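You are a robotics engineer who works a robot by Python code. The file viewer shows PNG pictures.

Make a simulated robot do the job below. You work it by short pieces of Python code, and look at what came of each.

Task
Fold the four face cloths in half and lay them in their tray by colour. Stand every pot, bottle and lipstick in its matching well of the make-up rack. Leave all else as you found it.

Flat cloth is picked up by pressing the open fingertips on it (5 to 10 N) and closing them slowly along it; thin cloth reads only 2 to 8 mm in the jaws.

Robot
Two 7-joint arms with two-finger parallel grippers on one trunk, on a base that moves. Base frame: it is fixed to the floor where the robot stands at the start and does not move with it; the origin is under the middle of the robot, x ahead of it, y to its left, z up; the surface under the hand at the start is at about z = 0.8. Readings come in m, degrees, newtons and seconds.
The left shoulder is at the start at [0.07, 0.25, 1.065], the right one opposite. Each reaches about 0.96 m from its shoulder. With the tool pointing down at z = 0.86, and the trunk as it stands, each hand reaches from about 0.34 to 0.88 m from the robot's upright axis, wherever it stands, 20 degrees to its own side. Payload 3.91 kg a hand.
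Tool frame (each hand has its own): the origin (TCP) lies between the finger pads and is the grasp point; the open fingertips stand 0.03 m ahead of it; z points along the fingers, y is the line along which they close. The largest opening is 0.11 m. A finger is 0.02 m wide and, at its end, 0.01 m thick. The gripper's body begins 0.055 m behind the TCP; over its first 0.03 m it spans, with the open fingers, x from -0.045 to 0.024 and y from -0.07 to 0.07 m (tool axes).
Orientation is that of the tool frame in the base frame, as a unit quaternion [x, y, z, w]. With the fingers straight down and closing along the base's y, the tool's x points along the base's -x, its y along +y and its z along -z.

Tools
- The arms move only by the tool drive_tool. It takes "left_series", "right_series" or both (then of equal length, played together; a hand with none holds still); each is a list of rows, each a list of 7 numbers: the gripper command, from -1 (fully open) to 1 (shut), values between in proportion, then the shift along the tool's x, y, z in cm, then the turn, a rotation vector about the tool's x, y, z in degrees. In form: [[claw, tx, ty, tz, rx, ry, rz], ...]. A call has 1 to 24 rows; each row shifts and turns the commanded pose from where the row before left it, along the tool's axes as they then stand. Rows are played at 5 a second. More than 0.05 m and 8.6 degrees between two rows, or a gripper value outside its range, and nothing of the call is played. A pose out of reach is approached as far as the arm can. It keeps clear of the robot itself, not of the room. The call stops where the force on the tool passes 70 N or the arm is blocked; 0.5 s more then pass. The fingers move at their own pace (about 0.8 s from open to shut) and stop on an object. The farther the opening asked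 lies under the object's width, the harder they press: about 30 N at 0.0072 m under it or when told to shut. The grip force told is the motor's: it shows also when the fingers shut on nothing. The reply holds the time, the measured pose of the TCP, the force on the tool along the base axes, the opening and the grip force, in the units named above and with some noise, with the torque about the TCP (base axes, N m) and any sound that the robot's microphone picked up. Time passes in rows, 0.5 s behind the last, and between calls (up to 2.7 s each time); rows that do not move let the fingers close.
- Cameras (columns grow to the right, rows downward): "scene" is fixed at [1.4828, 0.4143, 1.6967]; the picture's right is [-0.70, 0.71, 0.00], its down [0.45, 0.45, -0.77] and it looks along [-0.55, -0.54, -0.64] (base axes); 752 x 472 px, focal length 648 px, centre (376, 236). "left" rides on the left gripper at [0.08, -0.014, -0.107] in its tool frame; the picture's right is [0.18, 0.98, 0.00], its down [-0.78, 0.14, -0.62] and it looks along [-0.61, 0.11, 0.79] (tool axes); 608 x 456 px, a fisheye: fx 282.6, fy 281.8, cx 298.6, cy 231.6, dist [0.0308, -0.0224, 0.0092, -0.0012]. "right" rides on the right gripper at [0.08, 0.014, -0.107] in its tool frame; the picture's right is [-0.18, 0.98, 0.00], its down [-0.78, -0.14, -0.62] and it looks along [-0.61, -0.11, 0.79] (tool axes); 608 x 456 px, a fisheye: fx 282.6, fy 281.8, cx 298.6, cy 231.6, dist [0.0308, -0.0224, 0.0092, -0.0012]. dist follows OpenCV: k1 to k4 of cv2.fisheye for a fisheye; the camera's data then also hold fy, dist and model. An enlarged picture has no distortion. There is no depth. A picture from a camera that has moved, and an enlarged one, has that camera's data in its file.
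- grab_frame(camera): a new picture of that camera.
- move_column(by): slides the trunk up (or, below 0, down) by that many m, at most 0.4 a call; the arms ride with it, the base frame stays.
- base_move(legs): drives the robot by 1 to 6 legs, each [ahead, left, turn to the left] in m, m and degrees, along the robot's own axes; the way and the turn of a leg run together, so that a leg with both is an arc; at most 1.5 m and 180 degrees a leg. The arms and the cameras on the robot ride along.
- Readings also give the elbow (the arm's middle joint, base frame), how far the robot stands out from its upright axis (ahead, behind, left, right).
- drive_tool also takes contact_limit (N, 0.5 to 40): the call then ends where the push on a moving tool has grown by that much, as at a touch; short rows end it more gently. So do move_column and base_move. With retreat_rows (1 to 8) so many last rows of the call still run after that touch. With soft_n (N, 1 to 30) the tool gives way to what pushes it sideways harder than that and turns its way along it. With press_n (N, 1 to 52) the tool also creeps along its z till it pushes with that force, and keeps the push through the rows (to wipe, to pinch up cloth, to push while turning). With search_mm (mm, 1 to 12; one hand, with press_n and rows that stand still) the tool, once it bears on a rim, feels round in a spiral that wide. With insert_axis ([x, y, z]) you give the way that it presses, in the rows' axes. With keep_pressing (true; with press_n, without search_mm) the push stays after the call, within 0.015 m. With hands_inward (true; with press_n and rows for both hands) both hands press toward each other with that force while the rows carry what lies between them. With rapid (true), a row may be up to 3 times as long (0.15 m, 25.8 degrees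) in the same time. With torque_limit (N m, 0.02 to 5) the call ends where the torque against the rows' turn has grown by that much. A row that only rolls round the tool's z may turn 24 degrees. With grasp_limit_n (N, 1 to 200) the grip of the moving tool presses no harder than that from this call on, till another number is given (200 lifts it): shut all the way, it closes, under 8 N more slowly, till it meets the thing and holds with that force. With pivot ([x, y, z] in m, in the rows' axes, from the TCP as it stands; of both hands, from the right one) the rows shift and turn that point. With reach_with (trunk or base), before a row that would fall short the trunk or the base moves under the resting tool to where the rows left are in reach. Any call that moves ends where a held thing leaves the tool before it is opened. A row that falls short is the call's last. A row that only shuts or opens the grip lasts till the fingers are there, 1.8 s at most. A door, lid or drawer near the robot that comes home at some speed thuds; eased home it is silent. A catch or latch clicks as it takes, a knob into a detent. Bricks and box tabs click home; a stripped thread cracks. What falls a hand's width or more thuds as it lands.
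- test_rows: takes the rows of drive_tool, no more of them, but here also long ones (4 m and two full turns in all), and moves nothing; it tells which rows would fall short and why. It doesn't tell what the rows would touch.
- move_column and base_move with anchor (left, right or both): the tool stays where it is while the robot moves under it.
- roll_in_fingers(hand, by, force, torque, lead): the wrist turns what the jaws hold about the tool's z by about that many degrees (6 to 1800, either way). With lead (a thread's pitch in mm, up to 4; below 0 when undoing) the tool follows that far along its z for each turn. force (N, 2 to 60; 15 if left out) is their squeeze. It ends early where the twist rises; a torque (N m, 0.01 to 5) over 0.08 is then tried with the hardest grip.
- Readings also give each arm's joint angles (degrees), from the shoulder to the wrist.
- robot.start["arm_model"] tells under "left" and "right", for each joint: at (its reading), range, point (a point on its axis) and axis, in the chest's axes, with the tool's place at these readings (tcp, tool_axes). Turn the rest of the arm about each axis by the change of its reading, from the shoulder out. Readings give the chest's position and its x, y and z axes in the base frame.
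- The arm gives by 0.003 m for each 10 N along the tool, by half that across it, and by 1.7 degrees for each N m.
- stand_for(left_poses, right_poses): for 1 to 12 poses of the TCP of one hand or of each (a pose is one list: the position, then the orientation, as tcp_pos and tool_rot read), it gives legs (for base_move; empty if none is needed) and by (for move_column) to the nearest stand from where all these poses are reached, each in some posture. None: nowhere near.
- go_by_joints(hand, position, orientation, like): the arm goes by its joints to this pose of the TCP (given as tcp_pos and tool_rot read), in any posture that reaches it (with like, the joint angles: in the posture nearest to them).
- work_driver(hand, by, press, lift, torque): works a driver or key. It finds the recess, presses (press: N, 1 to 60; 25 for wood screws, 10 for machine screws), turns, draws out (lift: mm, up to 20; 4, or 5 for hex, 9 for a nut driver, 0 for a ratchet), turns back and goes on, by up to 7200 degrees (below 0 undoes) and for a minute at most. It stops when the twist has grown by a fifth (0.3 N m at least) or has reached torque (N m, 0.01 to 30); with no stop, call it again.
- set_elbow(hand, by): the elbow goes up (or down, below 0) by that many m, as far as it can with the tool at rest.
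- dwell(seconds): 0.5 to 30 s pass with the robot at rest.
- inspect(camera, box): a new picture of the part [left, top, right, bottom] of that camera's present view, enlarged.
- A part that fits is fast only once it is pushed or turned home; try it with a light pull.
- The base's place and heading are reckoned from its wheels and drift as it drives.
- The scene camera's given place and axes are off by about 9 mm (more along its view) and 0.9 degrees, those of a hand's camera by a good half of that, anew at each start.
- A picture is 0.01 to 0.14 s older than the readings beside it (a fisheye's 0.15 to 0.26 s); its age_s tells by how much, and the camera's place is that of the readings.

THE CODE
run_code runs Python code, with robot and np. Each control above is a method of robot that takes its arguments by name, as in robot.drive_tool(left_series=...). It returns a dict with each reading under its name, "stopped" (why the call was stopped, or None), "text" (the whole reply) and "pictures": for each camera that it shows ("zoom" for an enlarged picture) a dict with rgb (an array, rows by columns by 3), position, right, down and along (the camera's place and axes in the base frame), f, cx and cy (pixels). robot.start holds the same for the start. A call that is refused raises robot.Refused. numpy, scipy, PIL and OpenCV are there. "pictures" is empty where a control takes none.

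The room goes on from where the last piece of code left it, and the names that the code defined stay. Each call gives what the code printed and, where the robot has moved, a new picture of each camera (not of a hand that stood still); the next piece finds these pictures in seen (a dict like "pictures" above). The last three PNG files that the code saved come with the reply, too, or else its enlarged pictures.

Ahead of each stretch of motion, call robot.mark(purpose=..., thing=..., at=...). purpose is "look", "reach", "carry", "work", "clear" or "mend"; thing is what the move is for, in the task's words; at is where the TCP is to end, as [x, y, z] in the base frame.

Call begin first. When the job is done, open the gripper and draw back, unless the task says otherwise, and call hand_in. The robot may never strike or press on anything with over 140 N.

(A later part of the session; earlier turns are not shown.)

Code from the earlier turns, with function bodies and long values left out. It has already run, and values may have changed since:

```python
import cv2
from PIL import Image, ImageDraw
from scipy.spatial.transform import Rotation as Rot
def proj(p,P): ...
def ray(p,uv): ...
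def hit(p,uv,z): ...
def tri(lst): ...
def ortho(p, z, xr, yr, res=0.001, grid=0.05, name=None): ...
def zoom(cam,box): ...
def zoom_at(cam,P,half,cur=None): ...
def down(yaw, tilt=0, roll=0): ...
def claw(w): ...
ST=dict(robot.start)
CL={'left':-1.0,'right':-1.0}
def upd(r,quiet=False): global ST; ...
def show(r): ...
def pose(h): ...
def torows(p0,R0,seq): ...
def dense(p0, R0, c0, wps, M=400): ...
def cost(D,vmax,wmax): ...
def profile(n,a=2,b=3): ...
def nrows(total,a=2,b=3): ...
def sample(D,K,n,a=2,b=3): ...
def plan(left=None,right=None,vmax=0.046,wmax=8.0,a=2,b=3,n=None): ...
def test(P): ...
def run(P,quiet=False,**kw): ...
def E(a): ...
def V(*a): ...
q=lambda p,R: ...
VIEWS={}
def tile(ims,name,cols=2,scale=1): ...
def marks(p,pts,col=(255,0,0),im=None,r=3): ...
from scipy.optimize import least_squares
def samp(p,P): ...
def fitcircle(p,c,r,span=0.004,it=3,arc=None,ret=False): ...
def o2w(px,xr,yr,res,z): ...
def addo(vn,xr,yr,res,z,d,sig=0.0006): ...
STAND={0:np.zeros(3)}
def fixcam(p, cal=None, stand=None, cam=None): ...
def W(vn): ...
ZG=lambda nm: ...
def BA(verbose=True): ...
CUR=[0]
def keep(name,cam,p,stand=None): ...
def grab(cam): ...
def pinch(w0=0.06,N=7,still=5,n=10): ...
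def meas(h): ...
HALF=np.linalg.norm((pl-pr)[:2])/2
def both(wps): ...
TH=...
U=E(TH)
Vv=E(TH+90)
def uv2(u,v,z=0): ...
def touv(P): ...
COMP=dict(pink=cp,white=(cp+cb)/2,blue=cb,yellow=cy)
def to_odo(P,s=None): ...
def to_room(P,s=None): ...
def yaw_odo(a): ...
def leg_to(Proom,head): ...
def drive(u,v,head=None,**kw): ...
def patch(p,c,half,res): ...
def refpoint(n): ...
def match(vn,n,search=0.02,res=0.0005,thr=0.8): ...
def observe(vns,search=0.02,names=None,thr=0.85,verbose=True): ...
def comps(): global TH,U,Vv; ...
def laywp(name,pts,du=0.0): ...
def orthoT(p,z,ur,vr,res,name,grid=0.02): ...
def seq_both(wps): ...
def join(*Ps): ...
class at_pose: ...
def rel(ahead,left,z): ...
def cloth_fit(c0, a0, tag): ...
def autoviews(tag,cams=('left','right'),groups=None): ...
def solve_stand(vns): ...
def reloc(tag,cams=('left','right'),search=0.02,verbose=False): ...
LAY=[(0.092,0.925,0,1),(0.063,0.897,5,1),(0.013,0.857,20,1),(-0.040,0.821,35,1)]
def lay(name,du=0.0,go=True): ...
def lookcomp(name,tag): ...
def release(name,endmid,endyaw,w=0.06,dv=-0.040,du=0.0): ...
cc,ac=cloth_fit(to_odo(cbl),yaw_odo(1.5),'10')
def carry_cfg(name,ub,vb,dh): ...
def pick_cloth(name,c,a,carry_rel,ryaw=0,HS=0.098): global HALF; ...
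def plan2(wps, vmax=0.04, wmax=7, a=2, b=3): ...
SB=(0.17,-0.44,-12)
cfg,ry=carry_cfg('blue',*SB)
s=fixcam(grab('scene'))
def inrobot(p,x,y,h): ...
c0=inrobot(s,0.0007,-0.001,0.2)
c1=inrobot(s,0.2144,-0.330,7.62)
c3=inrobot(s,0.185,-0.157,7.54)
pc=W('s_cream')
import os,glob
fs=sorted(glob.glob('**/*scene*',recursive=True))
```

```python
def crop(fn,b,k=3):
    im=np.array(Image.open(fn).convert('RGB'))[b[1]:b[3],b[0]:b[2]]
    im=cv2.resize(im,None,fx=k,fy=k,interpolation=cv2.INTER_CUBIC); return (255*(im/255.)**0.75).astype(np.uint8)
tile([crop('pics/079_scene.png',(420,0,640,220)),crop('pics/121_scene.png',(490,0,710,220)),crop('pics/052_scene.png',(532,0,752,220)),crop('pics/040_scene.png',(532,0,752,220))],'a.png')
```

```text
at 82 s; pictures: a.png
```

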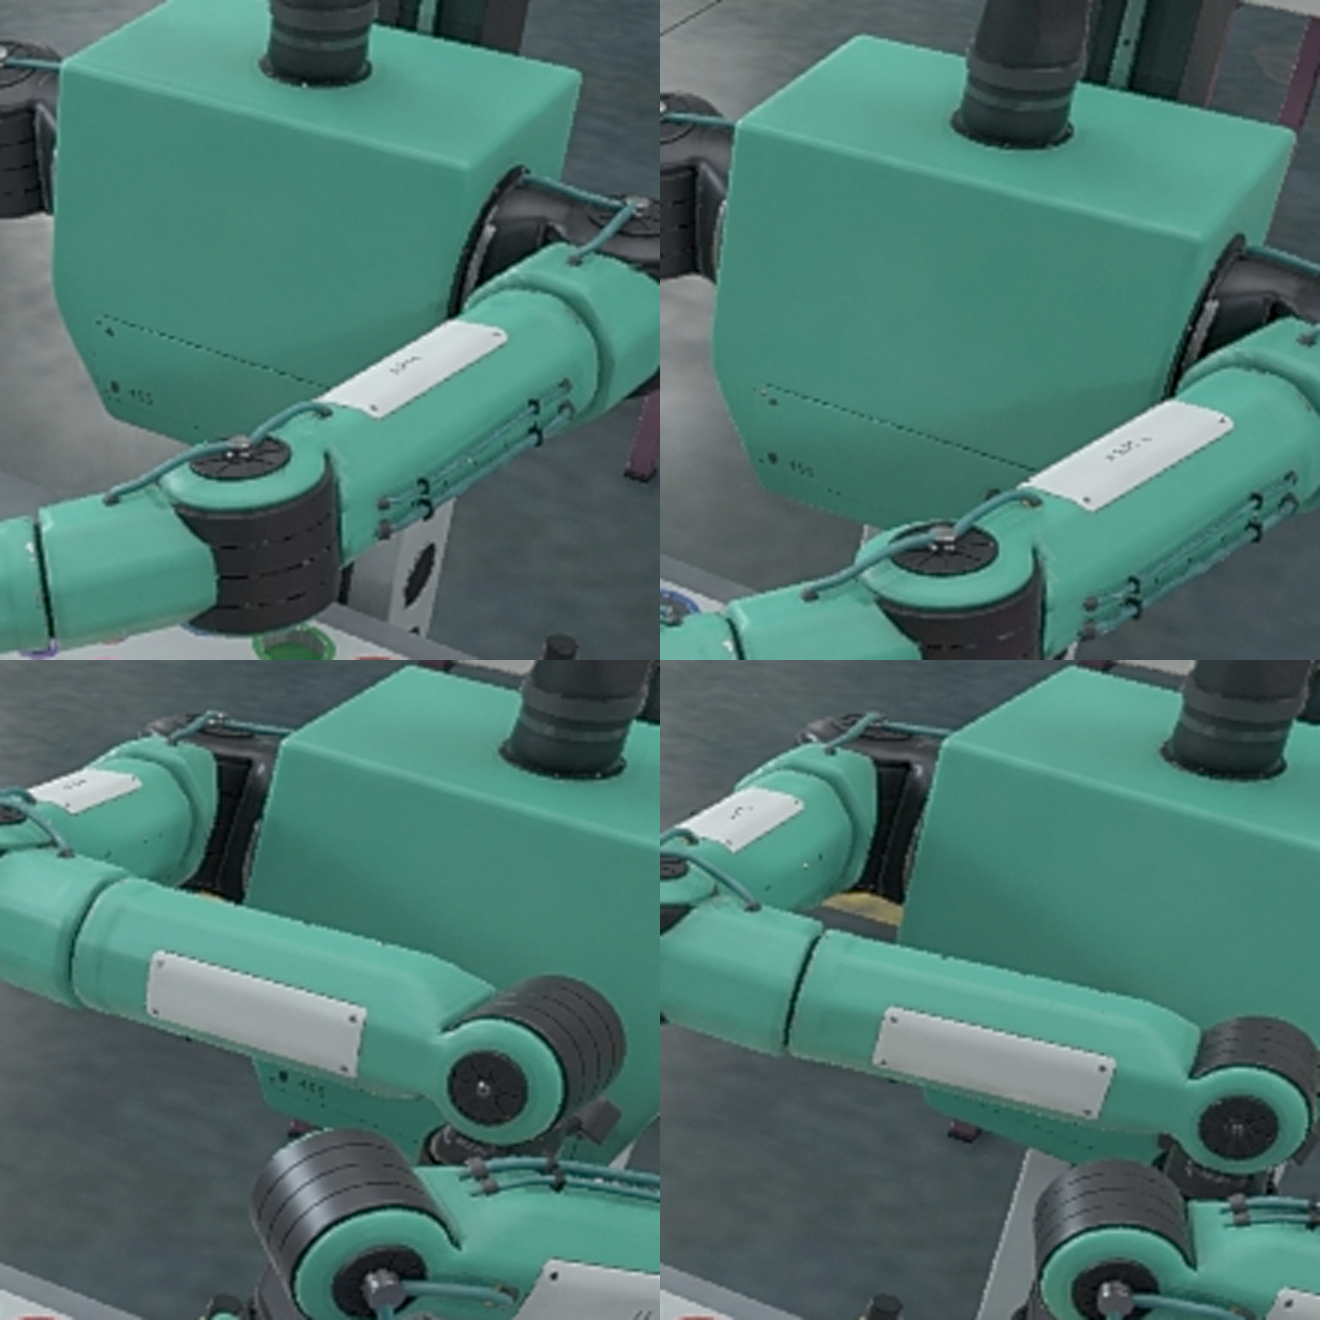

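```python
f1=lambda x,y:V(420+x/3-0.33,y/3-0.33); f3=lambda x,y:V(490+(x-660)/3-0.33,y/3-0.33); f0=lambda x,y:V(532+x/3-0.33,(y-660)/3-0.33)
c1=inrobot(s,0.2144,-0.3335,7.62); c3=inrobot(s,0.185,-0.157,7.54); c0=inrobot(s,0.0007,0.001,0.2)
ob=[(c1,f1(62,66),0),(c1,f1(467,166),1),(c1,f1(581,73),2),(c3,f3(736,124),0),(c3,f3(1201,239),1),(c3,f3(1296,130),2),(c0,f0(282,740),0),
    (c1,f1(108,412),3),(c3,f3(762,488),3),(c0,f0(268,1106),3)]
def pts(x): return [V(x[0],-x[1],x[2]),V(x[0],x[1],x[2]),V(x[3],x[1],x[2]),V(x[0],-x[4],x[5])]
f=least_squares(lambda x:np.concatenate([proj(c,pts(x)[i])-uv for c,uv,i in ob]),[0.17,0.15,1.17,-0.05,0.1,0.9]); print(np.round(f.x,3),np.round(f.fun,1))
```

```text
[ 0.156  0.156  1.158 -0.04   0.099  0.886] [-0.3 -0.1  0.4  0.9  0.4  0.4  0.2 -1.8 -0.5 -1.1 -0.3 -0.2 -0.2  1.9
 -0.6  1.2 -0.1 -1.8  0.7  0.8]
at 82 s; pictures: none, as the robot has not moved
```

```python
robot.mark(purpose='carry',thing='blue face cloth',at=list(to_odo(COMP['blue']+0.105*Vv+HALF*U)*V(1,1,0)+V(0,0,0.992)))
r=drive(SB[0],SB[1],TH+SB[2])
vns=reloc('11',search=0.025)
a=zoom('right',[240,75,350,215])
```

```text
leg [  0.051  -0.686 -11.812] aim [ 0.2329 -0.4197  0.    ]
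t 86.4 stopped None base [0.2528, -0.4196, -2.3] chest [0.2524, -0.4171, 1.063]
  left [0.9306, -0.2243, 0.9921] [-0.082, 0.997, 0.001, -0.001] F [-0.1, -0.5, 0.5] open 0.0078 grip 11.4 elbow [0.6737, 0.0287, 1.0882] q [93.4, 34.8, -76.7, 80.7, 89.9, -105.6, 57.8]
  right [0.7363, -0.2564, 0.9914] [-0.086, 0.996, 0.0, -0.003] F [0.7, -0.2, 0.4] open 0.0064 grip 3.7 elbow [0.6972, -0.6254, 1.139] q [101.1, -6.1, -84.0, 82.5, -79.4, 96.0, -102.4]
stand 5 [-0.0072  0.0124 -0.2339] n 18 rms 0.89
l11_Lp []
l11_Lb [('Lb_FL', [0.1, 0.4], 0.99), ('Lb_FR', [0.1, 0.3], 0.99), ('Lb_NL', [-0.1, 0.3], 0.98), ('Ly_FL', [0.2, 0.2], 0.89)]
l11_Ly [('Lb_FR', [0.0, -0.1], 0.99), ('Lb_NR', [-0.1, -0.1], 0.99), ('Ly_FL', [-0.0, -0.9], 0.91), ('Ly_FR', [0.2, 0.1], 0.99), ('Ly_NR', [0.0, 0.1], 0.98), ('Ly_NL', [0.2, -0.8], 0.91)]
r11_Lp []
r11_Lb [('Lb_FR', [0.2, -0.2], 0.99), ('Lb_NR', [-0.0, -0.2], 0.99), ('Lb_NL', [-0.1, -0.0], 0.98), ('Ly_FL', [-0.1, 0.9], 0.97)]
r11_Ly [('Lb_NR', [0.1, -0.5], 0.99), ('Ly_FL', [-0.1, 0.6], 0.97), ('Ly_FR', [0.3, -0.3], 0.99), ('Ly_NR', [-0.1, -0.4], 0.99), ('Ly_NL', [-0.1, 0.7], 0.97)]
stand 5 [-0.0071  0.0127 -0.2558] n 19 rms 0.87
at 87 s; pictures: scene, right, left, 146_zoom.png, 147_zoom.png, 148_zoom.png
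```

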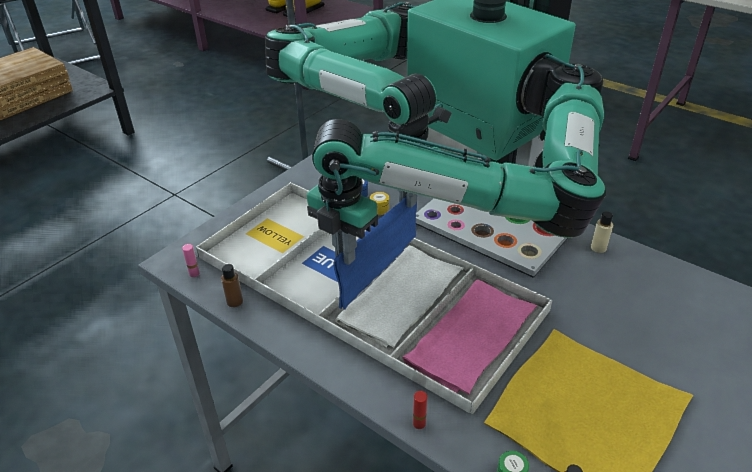

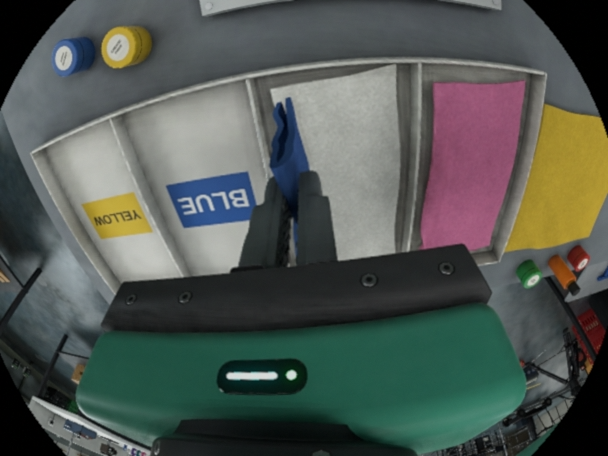

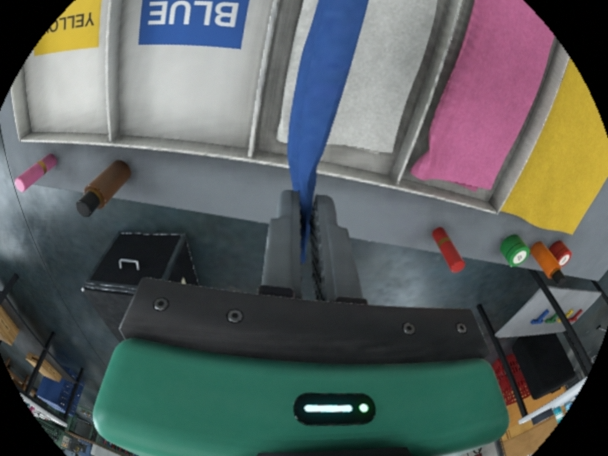

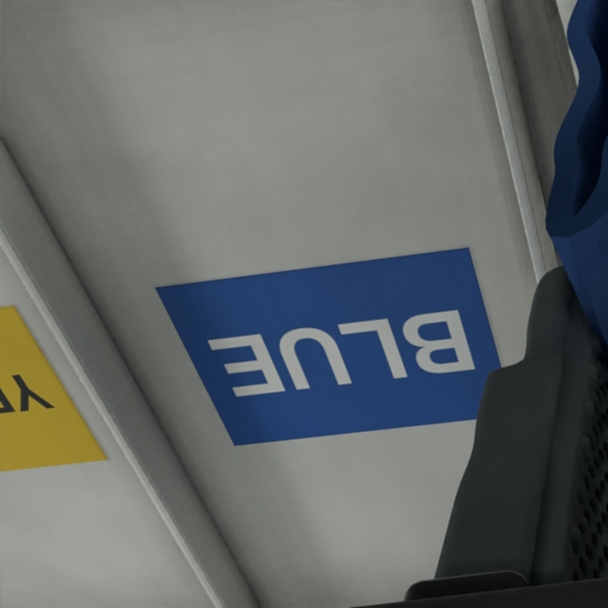

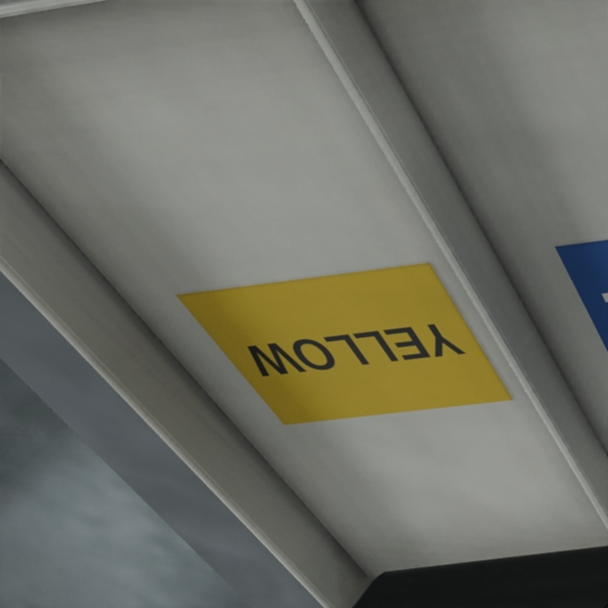

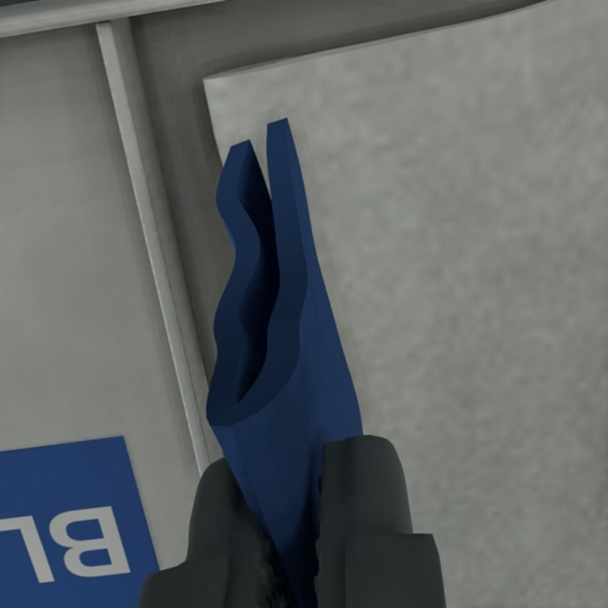

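```python
keep('l11_far','left',zoom('left',[5,140,140,230])); keep('r11_pots','right',zoom('right',[40,10,165,90]))
print(touv(to_room((pose('left')[0]+pose('right')[0])/2))-touv(COMP['blue']))
def lay(name,du=0.0,go=True):
    wp=laywp(name,LAY,du); P=plan2(wp,vmax=0.018,wmax=4.5,a=1,b=2); t=test(P)
    if not go or 'every row' not in t['text']: return
    robot.mark(purpose='carry',thing=name+' face cloth',at=list(wp[-1][0]+HALF*U))
    return run(P)
r=lay('blue',0.0); lookcomp('blue','s12')
```

```text
[0.00909814 0.12838185 0.18871251]
15 rows: every row is in reach
t 90.8 stopped None base [0.2527, -0.4195, -2.3] chest [0.2526, -0.4199, 1.0617]
  left [0.947, -0.4117, 0.8458] [-0.069, 0.951, 0.302, -0.019] F [-1.0, 0.2, -0.3] open 0.0078 grip 11.3 elbow [0.7212, -0.2402, 1.0679] q [92.1, -5.0, -107.2, 47.0, 85.8, -109.2, 59.7]
  right [0.752, -0.4377, 0.8438] [-0.067, 0.95, 0.304, -0.022] F [-0.9, 0.6, -0.8] open 0.0063 grip 3.6 elbow [0.6296, -0.8925, 0.9726] q [74.3, 33.8, -80.1, 109.6, -85.5, 63.8, -119.5]
  >> left joints allow a turn about the tool's z of: [230.0, -110.0] | right joints allow a turn about the tool's z of: [290.0, -50.0]
at 91 s; pictures: scene, right, left, a.png, b.png
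```

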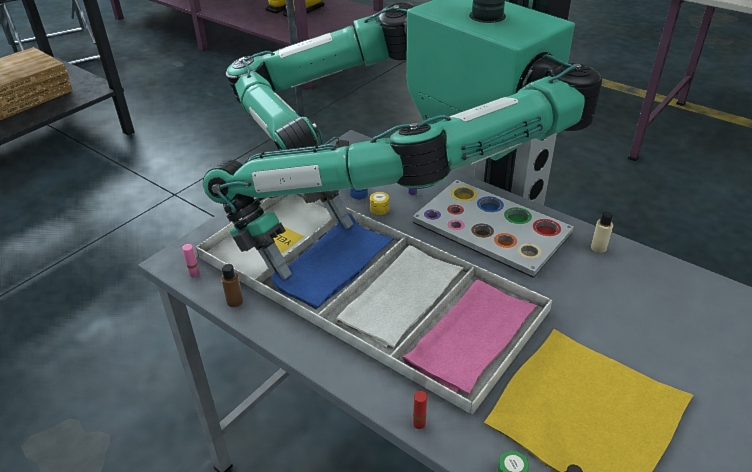

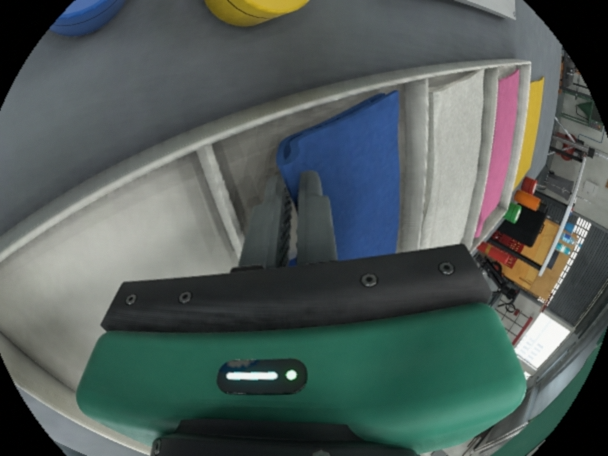

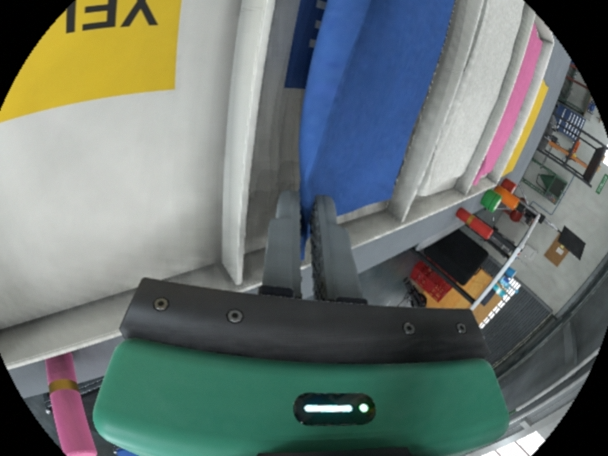

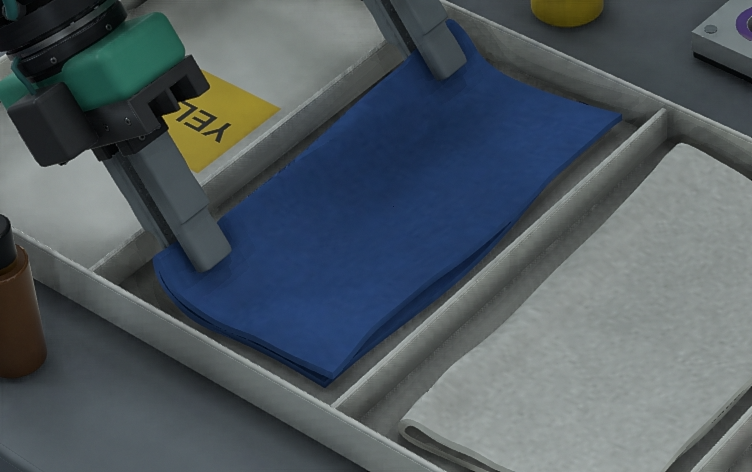

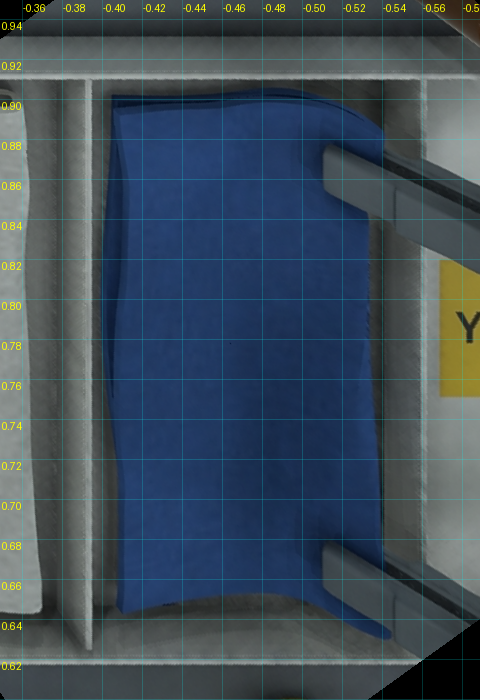

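```python
cye=V(0.7807,0.2036,0); hd=ST['robot x, y, heading'][2]; dh=hd+np.degrees(STAND[CUR[0]][2])-TH; print(touv(cye),dh)
d=cye-uv2(0.165,-0.03); em=rel(d@E(TH+dh),d@E(TH+dh+90),0.97); print(d@E(TH+dh),d@E(TH+dh+90))
P=release('blue',em,yaw_odo(7.2)); t=test(P)
assert 'every row' in t['text']
robot.mark(purpose='clear',thing='blue face cloth',at=list(em+HALF*U))
r=run(P)
assert not r['stopped']
robot.mark(purpose='reach',thing='yellow face cloth',at=list(to_odo(cye+0.098*E(7.2))+V(0,0,0.834)))
r=drive(0.165,-0.03,TH+dh)
lookcomp('blue','s13')
```

```text
[0.80098865 0.09676066 0.        ] -10.2844045891905
0.6031395124922585 0.23826993498910304
14 rows: every row is in reach
t 94.7 stopped None base [0.2527, -0.4195, -2.3] chest [0.2514, -0.4177, 1.0627]
  left [0.9647, -0.1928, 0.9694] [-0.061, 0.998, 0.0, -0.004] F [0.4, -0.2, 0.1] open 0.0602 grip 0.1 elbow [0.6687, 0.0343, 1.1164] q [99.1, 35.4, -90.2, 73.3, 95.8, -97.2, 47.7]
  right [0.769, -0.2197, 0.9691] [-0.066, 0.998, -0.005, 0.0] F [0.4, 0.0, 0.1] open 0.0601 grip 0.1 elbow [0.691, -0.5836, 1.1311] q [100.1, -12.2, -86.8, 71.2, -81.4, 94.5, -105.8]
  >> left joints allow a turn about the tool's z of: [220.0, -120.0] | right joints allow a turn about the tool's z of: [290.0, -60.0]
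leg [-0.094  0.397 -0.   ] aim [ 0.1747 -0.0195  0.    ]
t 97.6 stopped None base [0.1613, -0.0139, -1.3] chest [0.1654, -0.0125, 1.0632]
  left [0.8751, 0.2243, 0.9693] [-0.071, 0.997, 0.0, -0.005] F [-0.6, 0.6, 0.1] open 0.0602 grip 0.1 elbow [0.5768, 0.4406, 1.1169] q [99.1, 35.4, -90.2, 73.4, 95.8, -97.2, 47.8]
  right [0.6799, 0.1919, 0.9691] [-0.072, 0.997, -0.005, 0.0] F [0.5, 0.0, 0.5] open 0.0601 grip 0.0 elbow [0.6077, -0.1722, 1.1324] q [100.1, -12.2, -86.8, 71.3, -81.3, 94.5, -105.7]
at 98 s; pictures: scene, right, left, a.png, b.png
```

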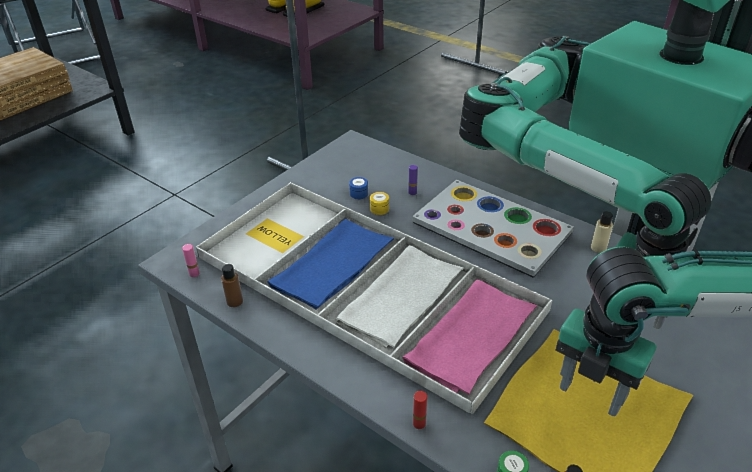

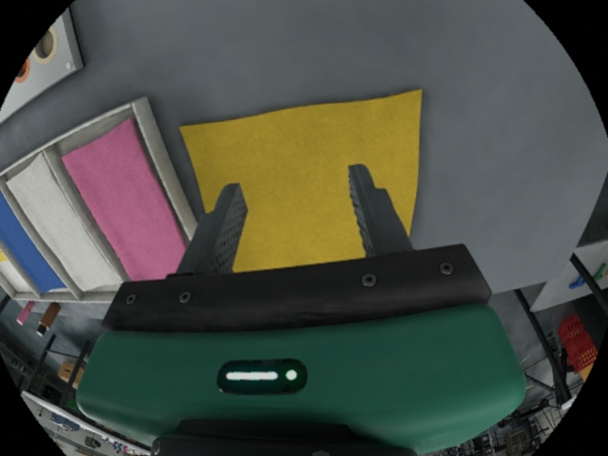

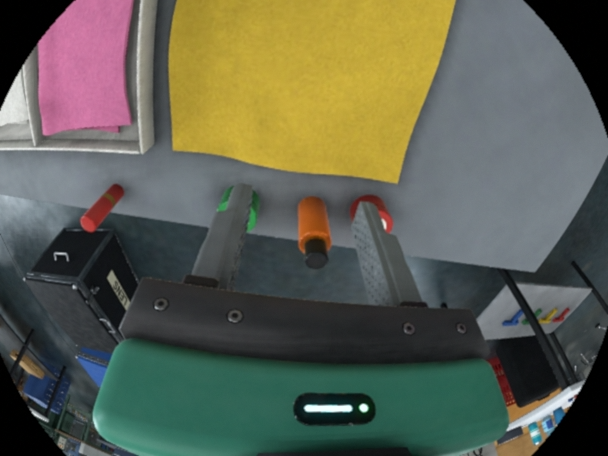

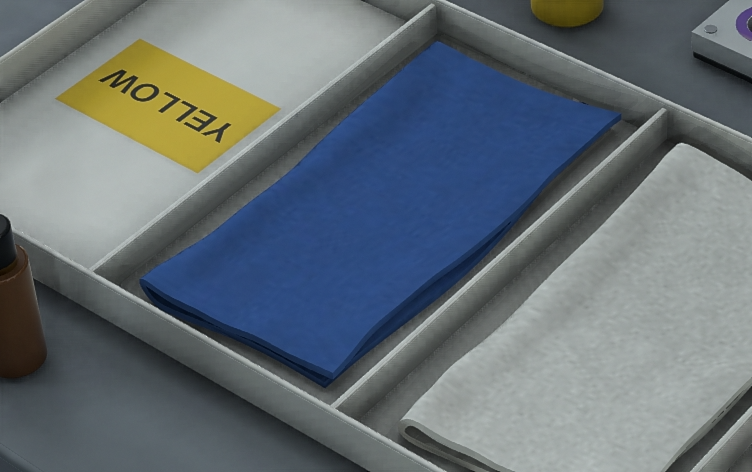

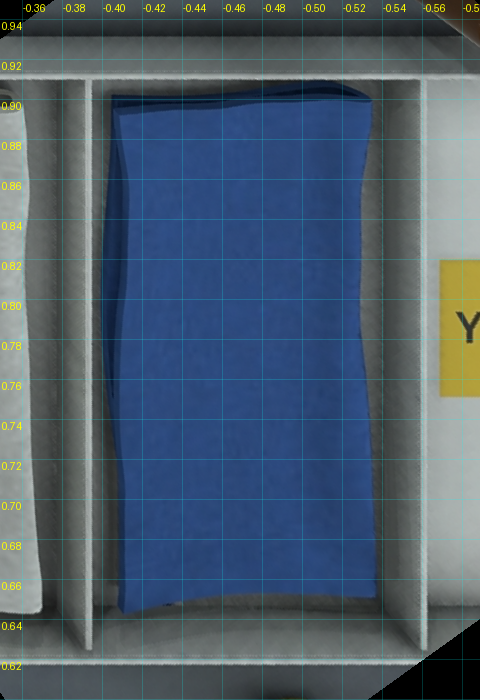

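```python
cc,ac=cloth_fit(to_odo(cye),yaw_odo(7.2),'14'); print(cc,ac,to_room(cc))
a=keep('l14_or','left',zoom('left',[270,185,360,280])); b=keep('l14_red','left',zoom('left',[70,172,135,240]))
tile([a['rgb'],b['rgb']],'b.png')
```

```text
far [[0.06, 0.127, -0.119], [0.07, 0.127, -0.1185], [0.08, 0.1275, -0.1175], [0.09, 0.1285, -0.1165], [0.1, 0.1295, -0.116], [0.11, 0.1305, -0.116]]
near [[-0.06, 0.1295, -0.116], [-0.07, 0.1295, -0.115], [-0.08, 0.1295, -0.115], [-0.09, 0.1295, -0.1145], [-0.1, 0.13, -0.1145], [-0.11, 0.1305, -0.1145]]
ends 0.12749999999999997 -0.12050000000000025 mid 0.0055416666666665325 0.007416666666666534
[0.78953791 0.20129247 0.        ] 6.823841869933682 [0.78336035 0.21046674 0.        ]
at 98 s; pictures: a.png, b.png
```

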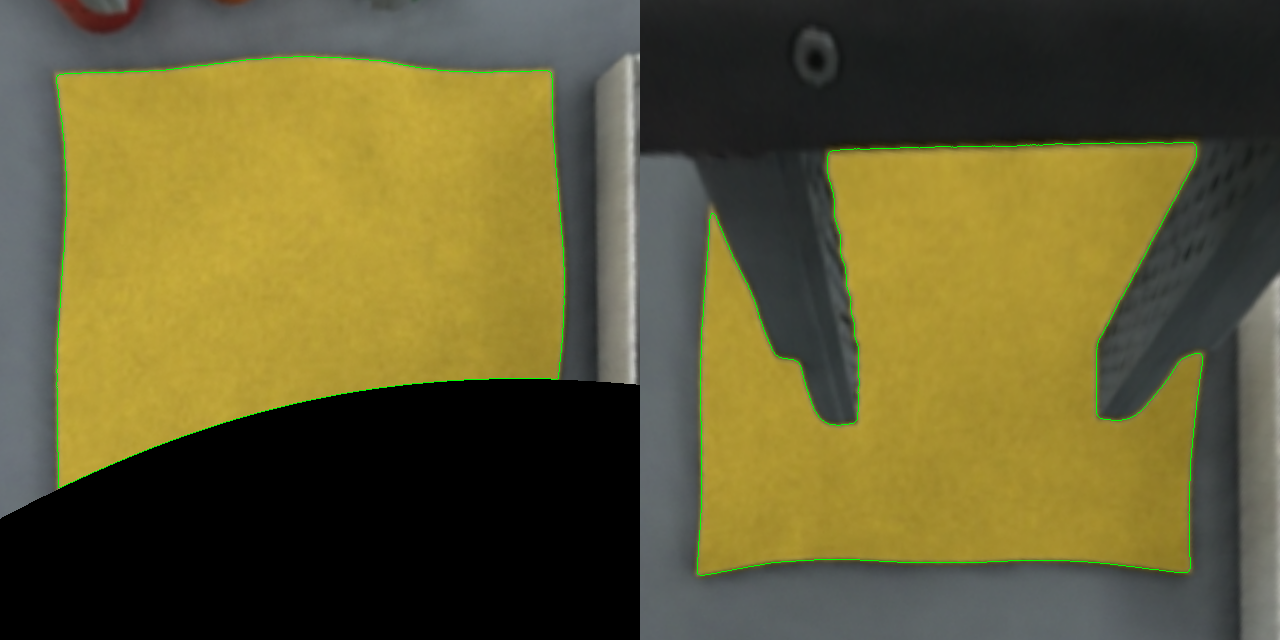

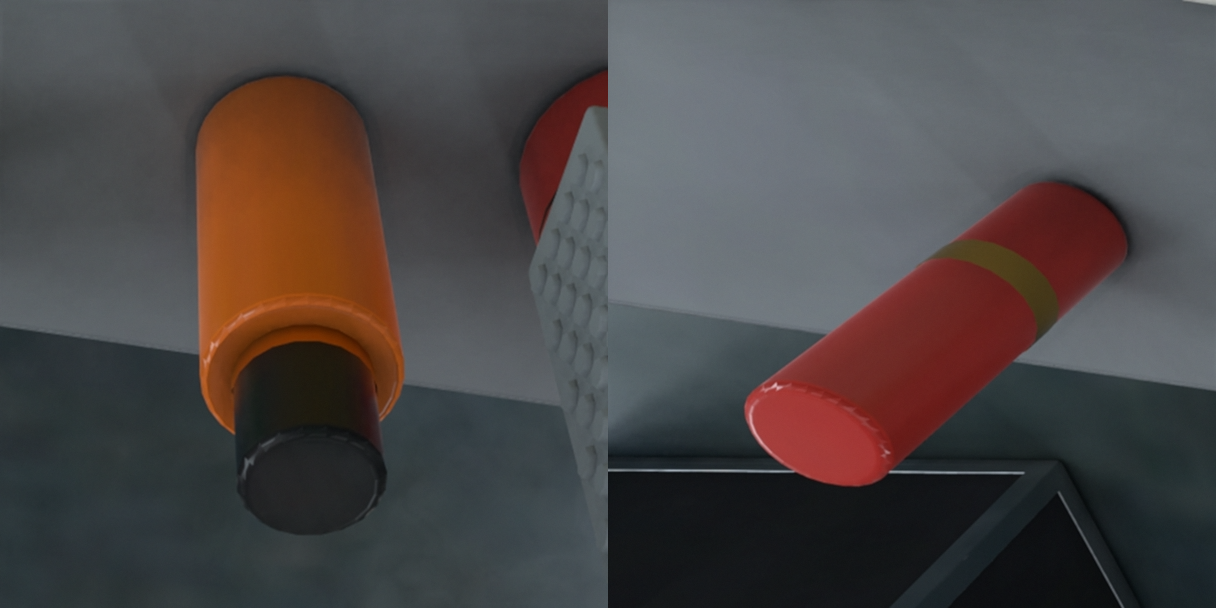

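```python
p=fixcam(VIEWS['l14_or']); nb=hit(p,(285,76),0.801); dirn=(nb-p['position'])*V(1,1,0); dirn/=np.linalg.norm(dirn); ob_=nb+0.015*dirn
d=ray(p,(312,482)); top=p['position']+d*np.linalg.norm((ob_-p['position'])[:2])/np.linalg.norm(d[:2])
cy_=cc+0.0035*E(97.4); pf=cy_+0.097*E(7.4)
print(ob_,top,'ahead of far TCP',(ob_-pf)@E(7.4),'left',(ob_-pf)@E(97.4))
SY=(0.17,-0.45,-33); cfg,ry=carry_cfg('yellow',*SY); print(cfg,ry)
assert (ob_-pf)@E(7.4)>0.068
r=pick_cloth('yellow',cy_,7.4,cfg,ry,HS=0.097)
```

```text
[0.9538462  0.26399633 0.801     ] [0.9543806  0.26277994 0.89031049] ahead of far TCP 0.07401577727837644 left 0.037519429857130124
(0.5528838109413605, 0.26441447106977406, 0.995) 33
t 99.1 stopped None base [0.1613, -0.0141, -1.4] chest [0.1667, -0.0127, 1.0627]
  left [0.8852, 0.216, 0.8399] [-0.065, 0.998, -0.001, 0.001] F [0.0, 0.2, 0.7] open 0.0602 grip 0.0 elbow [0.5807, 0.4345, 1.0563] q [88.9, 34.6, -92.9, 73.1, 89.9, -86.1, 47.4]
  right [0.6928, 0.1914, 0.8404] [-0.065, 0.998, 0.001, 0.0] F [0.2, -0.5, -1.5] open 0.0601 grip 0.0 elbow [0.6144, -0.1736, 1.062] q [90.2, -12.3, -94.9, 70.7, -88.5, 85.2, -106.0]
  >> left joints allow a turn about the tool's z of: [210.0, -120.0] | right joints allow a turn about the tool's z of: [280.0, -60.0]
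t 107.0 stopped None base [0.1613, -0.0141, -1.4] chest [0.1646, -0.0132, 1.0637]
  left [0.8844, 0.2148, 0.833] [-0.064, 0.998, -0.002, 0.001] F [-2.1, 0.5, 6.3] open 0.0076 grip 5.4 elbow [0.5844, 0.4371, 1.0492] q [88.0, 34.5, -92.3, 72.5, 89.5, -85.8, 47.0]
  right [0.6936, 0.1922, 0.8341] [-0.064, 0.998, 0.002, 0.0] F [0.6, -0.5, 7.0] open 0.0076 grip 4.7 elbow [0.6156, -0.1706, 1.0574] q [89.5, -12.4, -95.3, 70.3, -88.8, 84.7, -106.2]
  >> left joints allow a turn about the tool's z of: [210.0, -120.0] | right joints allow a turn about the tool's z of: [280.0, -60.0]
half 0.0960669037702371 offset of hands from the cloth centre -0.00024910504167437105 -0.0012415753813662454
11 rows: every row is in reach
t 109.8 stopped None base [0.1613, -0.0141, -1.4] chest [0.1653, -0.0129, 1.0633]
  left [0.8022, 0.2849, 0.9925] [-0.27, 0.963, 0.001, 0.002] F [-0.7, -0.1, -0.5] open 0.0048 grip 30.3 elbow [0.5162, 0.5176, 1.1182] q [101.3, 49.1, -88.5, 89.6, 96.9, -99.9, 73.9]
  right [0.6391, 0.1855, 0.9901] [-0.272, 0.962, -0.003, -0.002] F [0.6, 0.6, -0.7] open 0.0045 grip 30.2 elbow [0.6092, -0.1836, 1.1436] q [101.2, -10.6, -83.8, 78.7, -80.1, 96.2, -122.6]
  >> left joints allow a turn about the tool's z of: [240.0, -100.0] | right joints allow a turn about the tool's z of: [310.0, -50.0]
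at 110 s; pictures: scene, right, left
```

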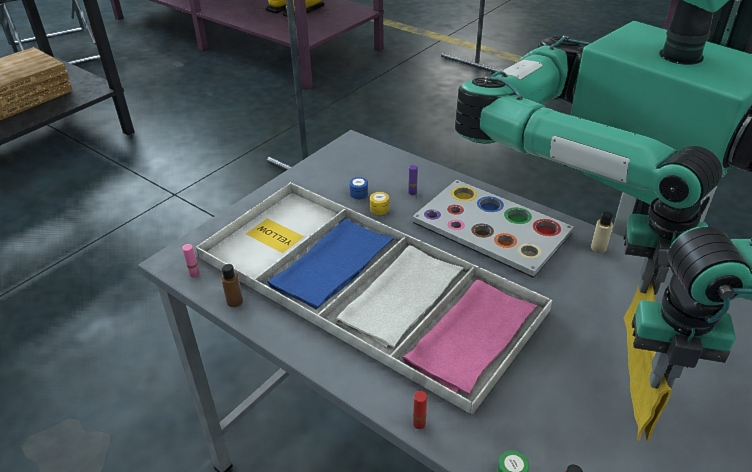

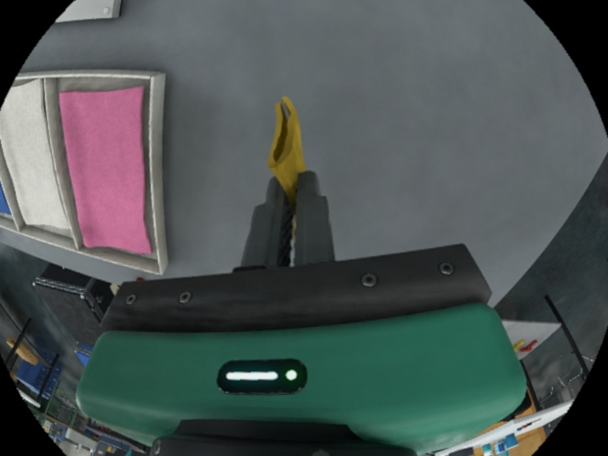

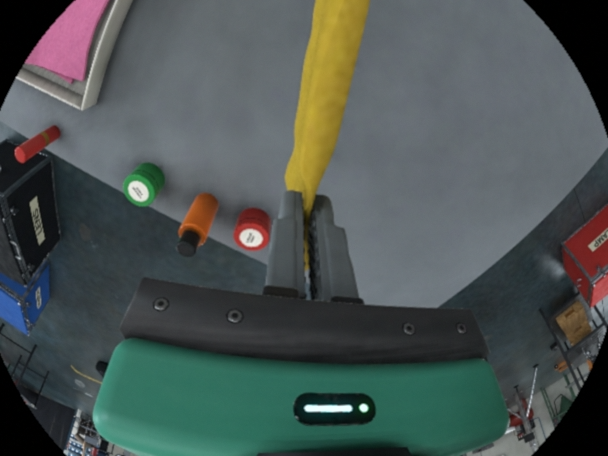

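```python
keep('l15_far','left',zoom('left',[110,150,280,270]))
robot.mark(purpose='carry',thing='yellow face cloth',at=list(to_odo(COMP['yellow']+0.105*Vv+HALF*U)*V(1,1,0)+V(0,0,0.992)))
r=drive(0.165,-0.445,TH-34)
vns=reloc('16',search=0.025)
print(touv(to_room((pose('left')[0]+pose('right')[0])/2))-touv(COMP['yellow']))
r=lay('yellow',0.0,go=False)
```

```text
leg [  0.169  -0.391 -24.616] aim [ 0.2323 -0.4304  0.    ]
t 114.5 stopped None base [0.2341, -0.4343, -25.2] chest [0.2356, -0.4341, 1.063]
  left [0.9385, -0.4184, 0.9932] [-0.067, 0.998, 0.003, -0.001] F [0.1, -0.5, 0.2] open 0.0047 grip 29.9 elbow [0.7668, -0.0928, 1.1195] q [101.3, 48.9, -88.4, 89.2, 97.1, -100.3, 74.1]
  right [0.7492, -0.4443, 0.9906] [-0.071, 0.997, -0.002, -0.003] F [0.0, 0.5, -0.8] open 0.0044 grip 29.6 elbow [0.5701, -0.7665, 1.1422] q [101.2, -10.6, -83.8, 78.7, -80.1, 96.2, -122.9]
stand 7 [ 0.0014  0.0145 -0.9439] n 8 rms 20.0
l16_Lp []
l16_Lb []
l16_Ly [('Ly_FL', [-0.3, -0.3], 0.95), ('Ly_FR', [0.0, -0.3], 0.98), ('Ly_NL', [-0.4, -0.2], 0.94)]
r16_Lp [('w_pinkl', [-0.1, 0.9], 0.97), ('w_purplel', [0.0, 1.0], 0.98)]
r16_Lb []
r16_Ly [('Ly_FR', [0.8, 1.3], 0.98), ('Ly_NR', [0.4, 1.1], 0.97)]
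r16_ra []
stand 7 [ 0.0015  0.0142 -0.9497] n 7 rms 1.39
[-0.00520746  0.09453708  0.18884826]
14 rows: every row is in reach
at 116 s; pictures: scene, right, left, 180_zoom.png, 181_zoom.png, 182_zoom.png
```

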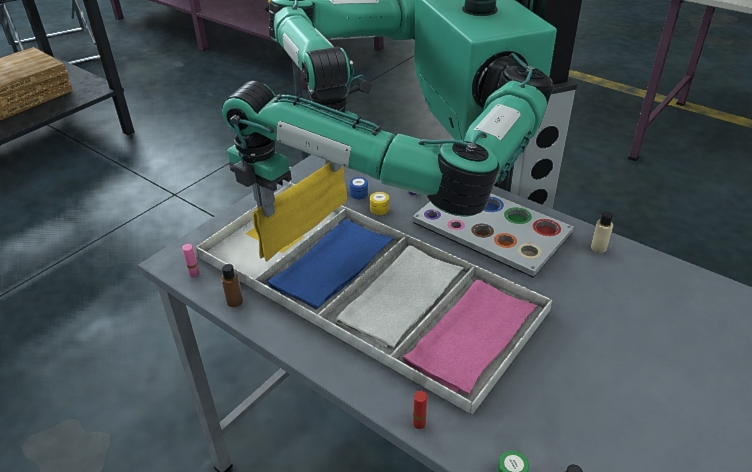

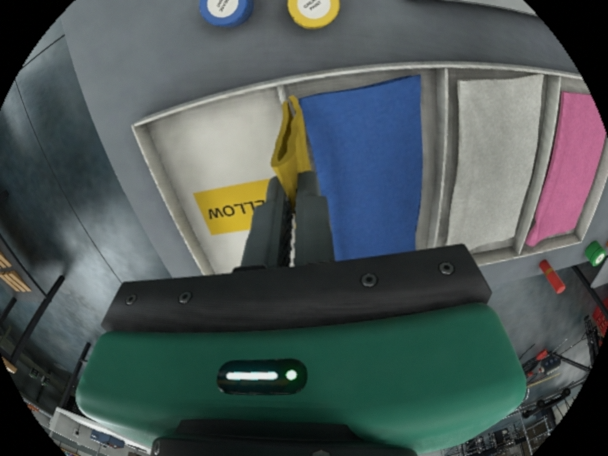

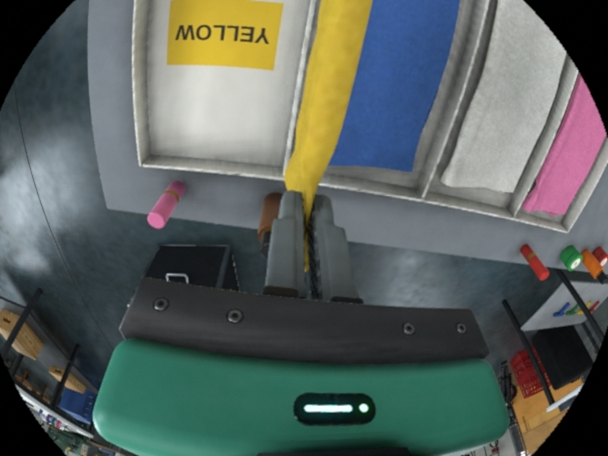

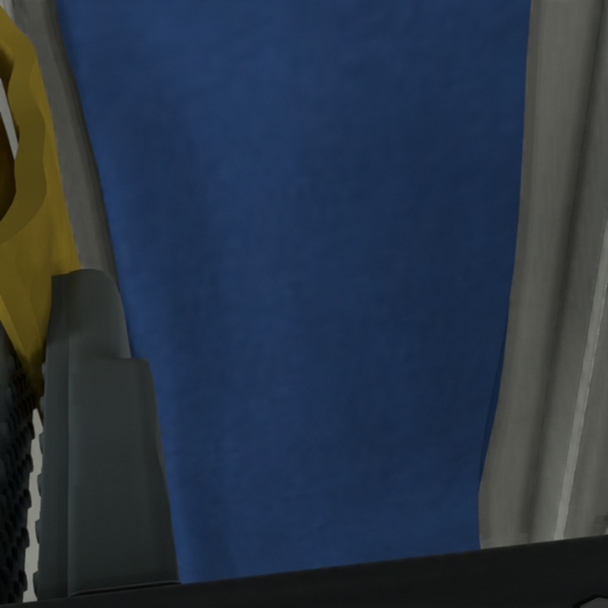

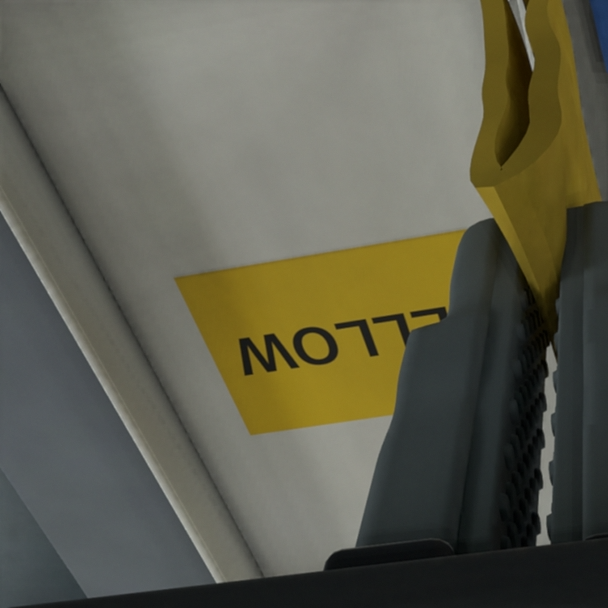

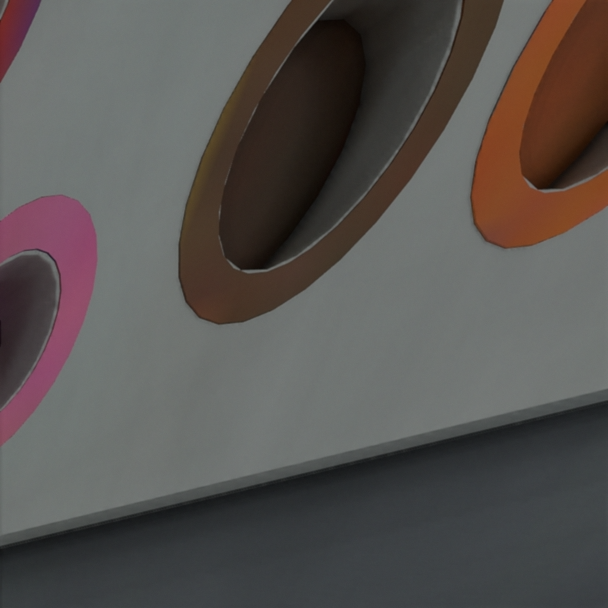

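```python
keep('l16_pink','left',zoom('left',[130,165,205,240])); keep('r16_pots','right',zoom('right',[185,0,355,60]))
r=lay('yellow',0.0); lookcomp('yellow','s17')
```

```text
14 rows: every row is in reach
t 120.3 stopped None base [0.2341, -0.4342, -25.2] chest [0.2357, -0.4345, 1.0628]
  left [0.9683, -0.5633, 0.8446] [-0.073, 0.951, 0.298, -0.021] F [-0.6, -1.3, -0.3] open 0.0047 grip 30.1 elbow [0.7809, -0.3654, 1.0702] q [92.0, 9.5, -107.9, 45.9, 90.7, -111.1, 67.5]
  right [0.7774, -0.5954, 0.846] [-0.071, 0.95, 0.302, -0.021] F [0.7, 0.1, -1.1] open 0.0044 grip 29.8 elbow [0.4954, -0.926, 0.9696] q [75.6, 14.8, -78.1, 82.9, -75.1, 77.3, -149.9]
  >> left joints allow a turn about the tool's z of: [230.0, -100.0] | right joints allow a turn about the tool's z of: [360.0, -20.0]
at 120 s; pictures: scene, right, left, a.png, b.png
```

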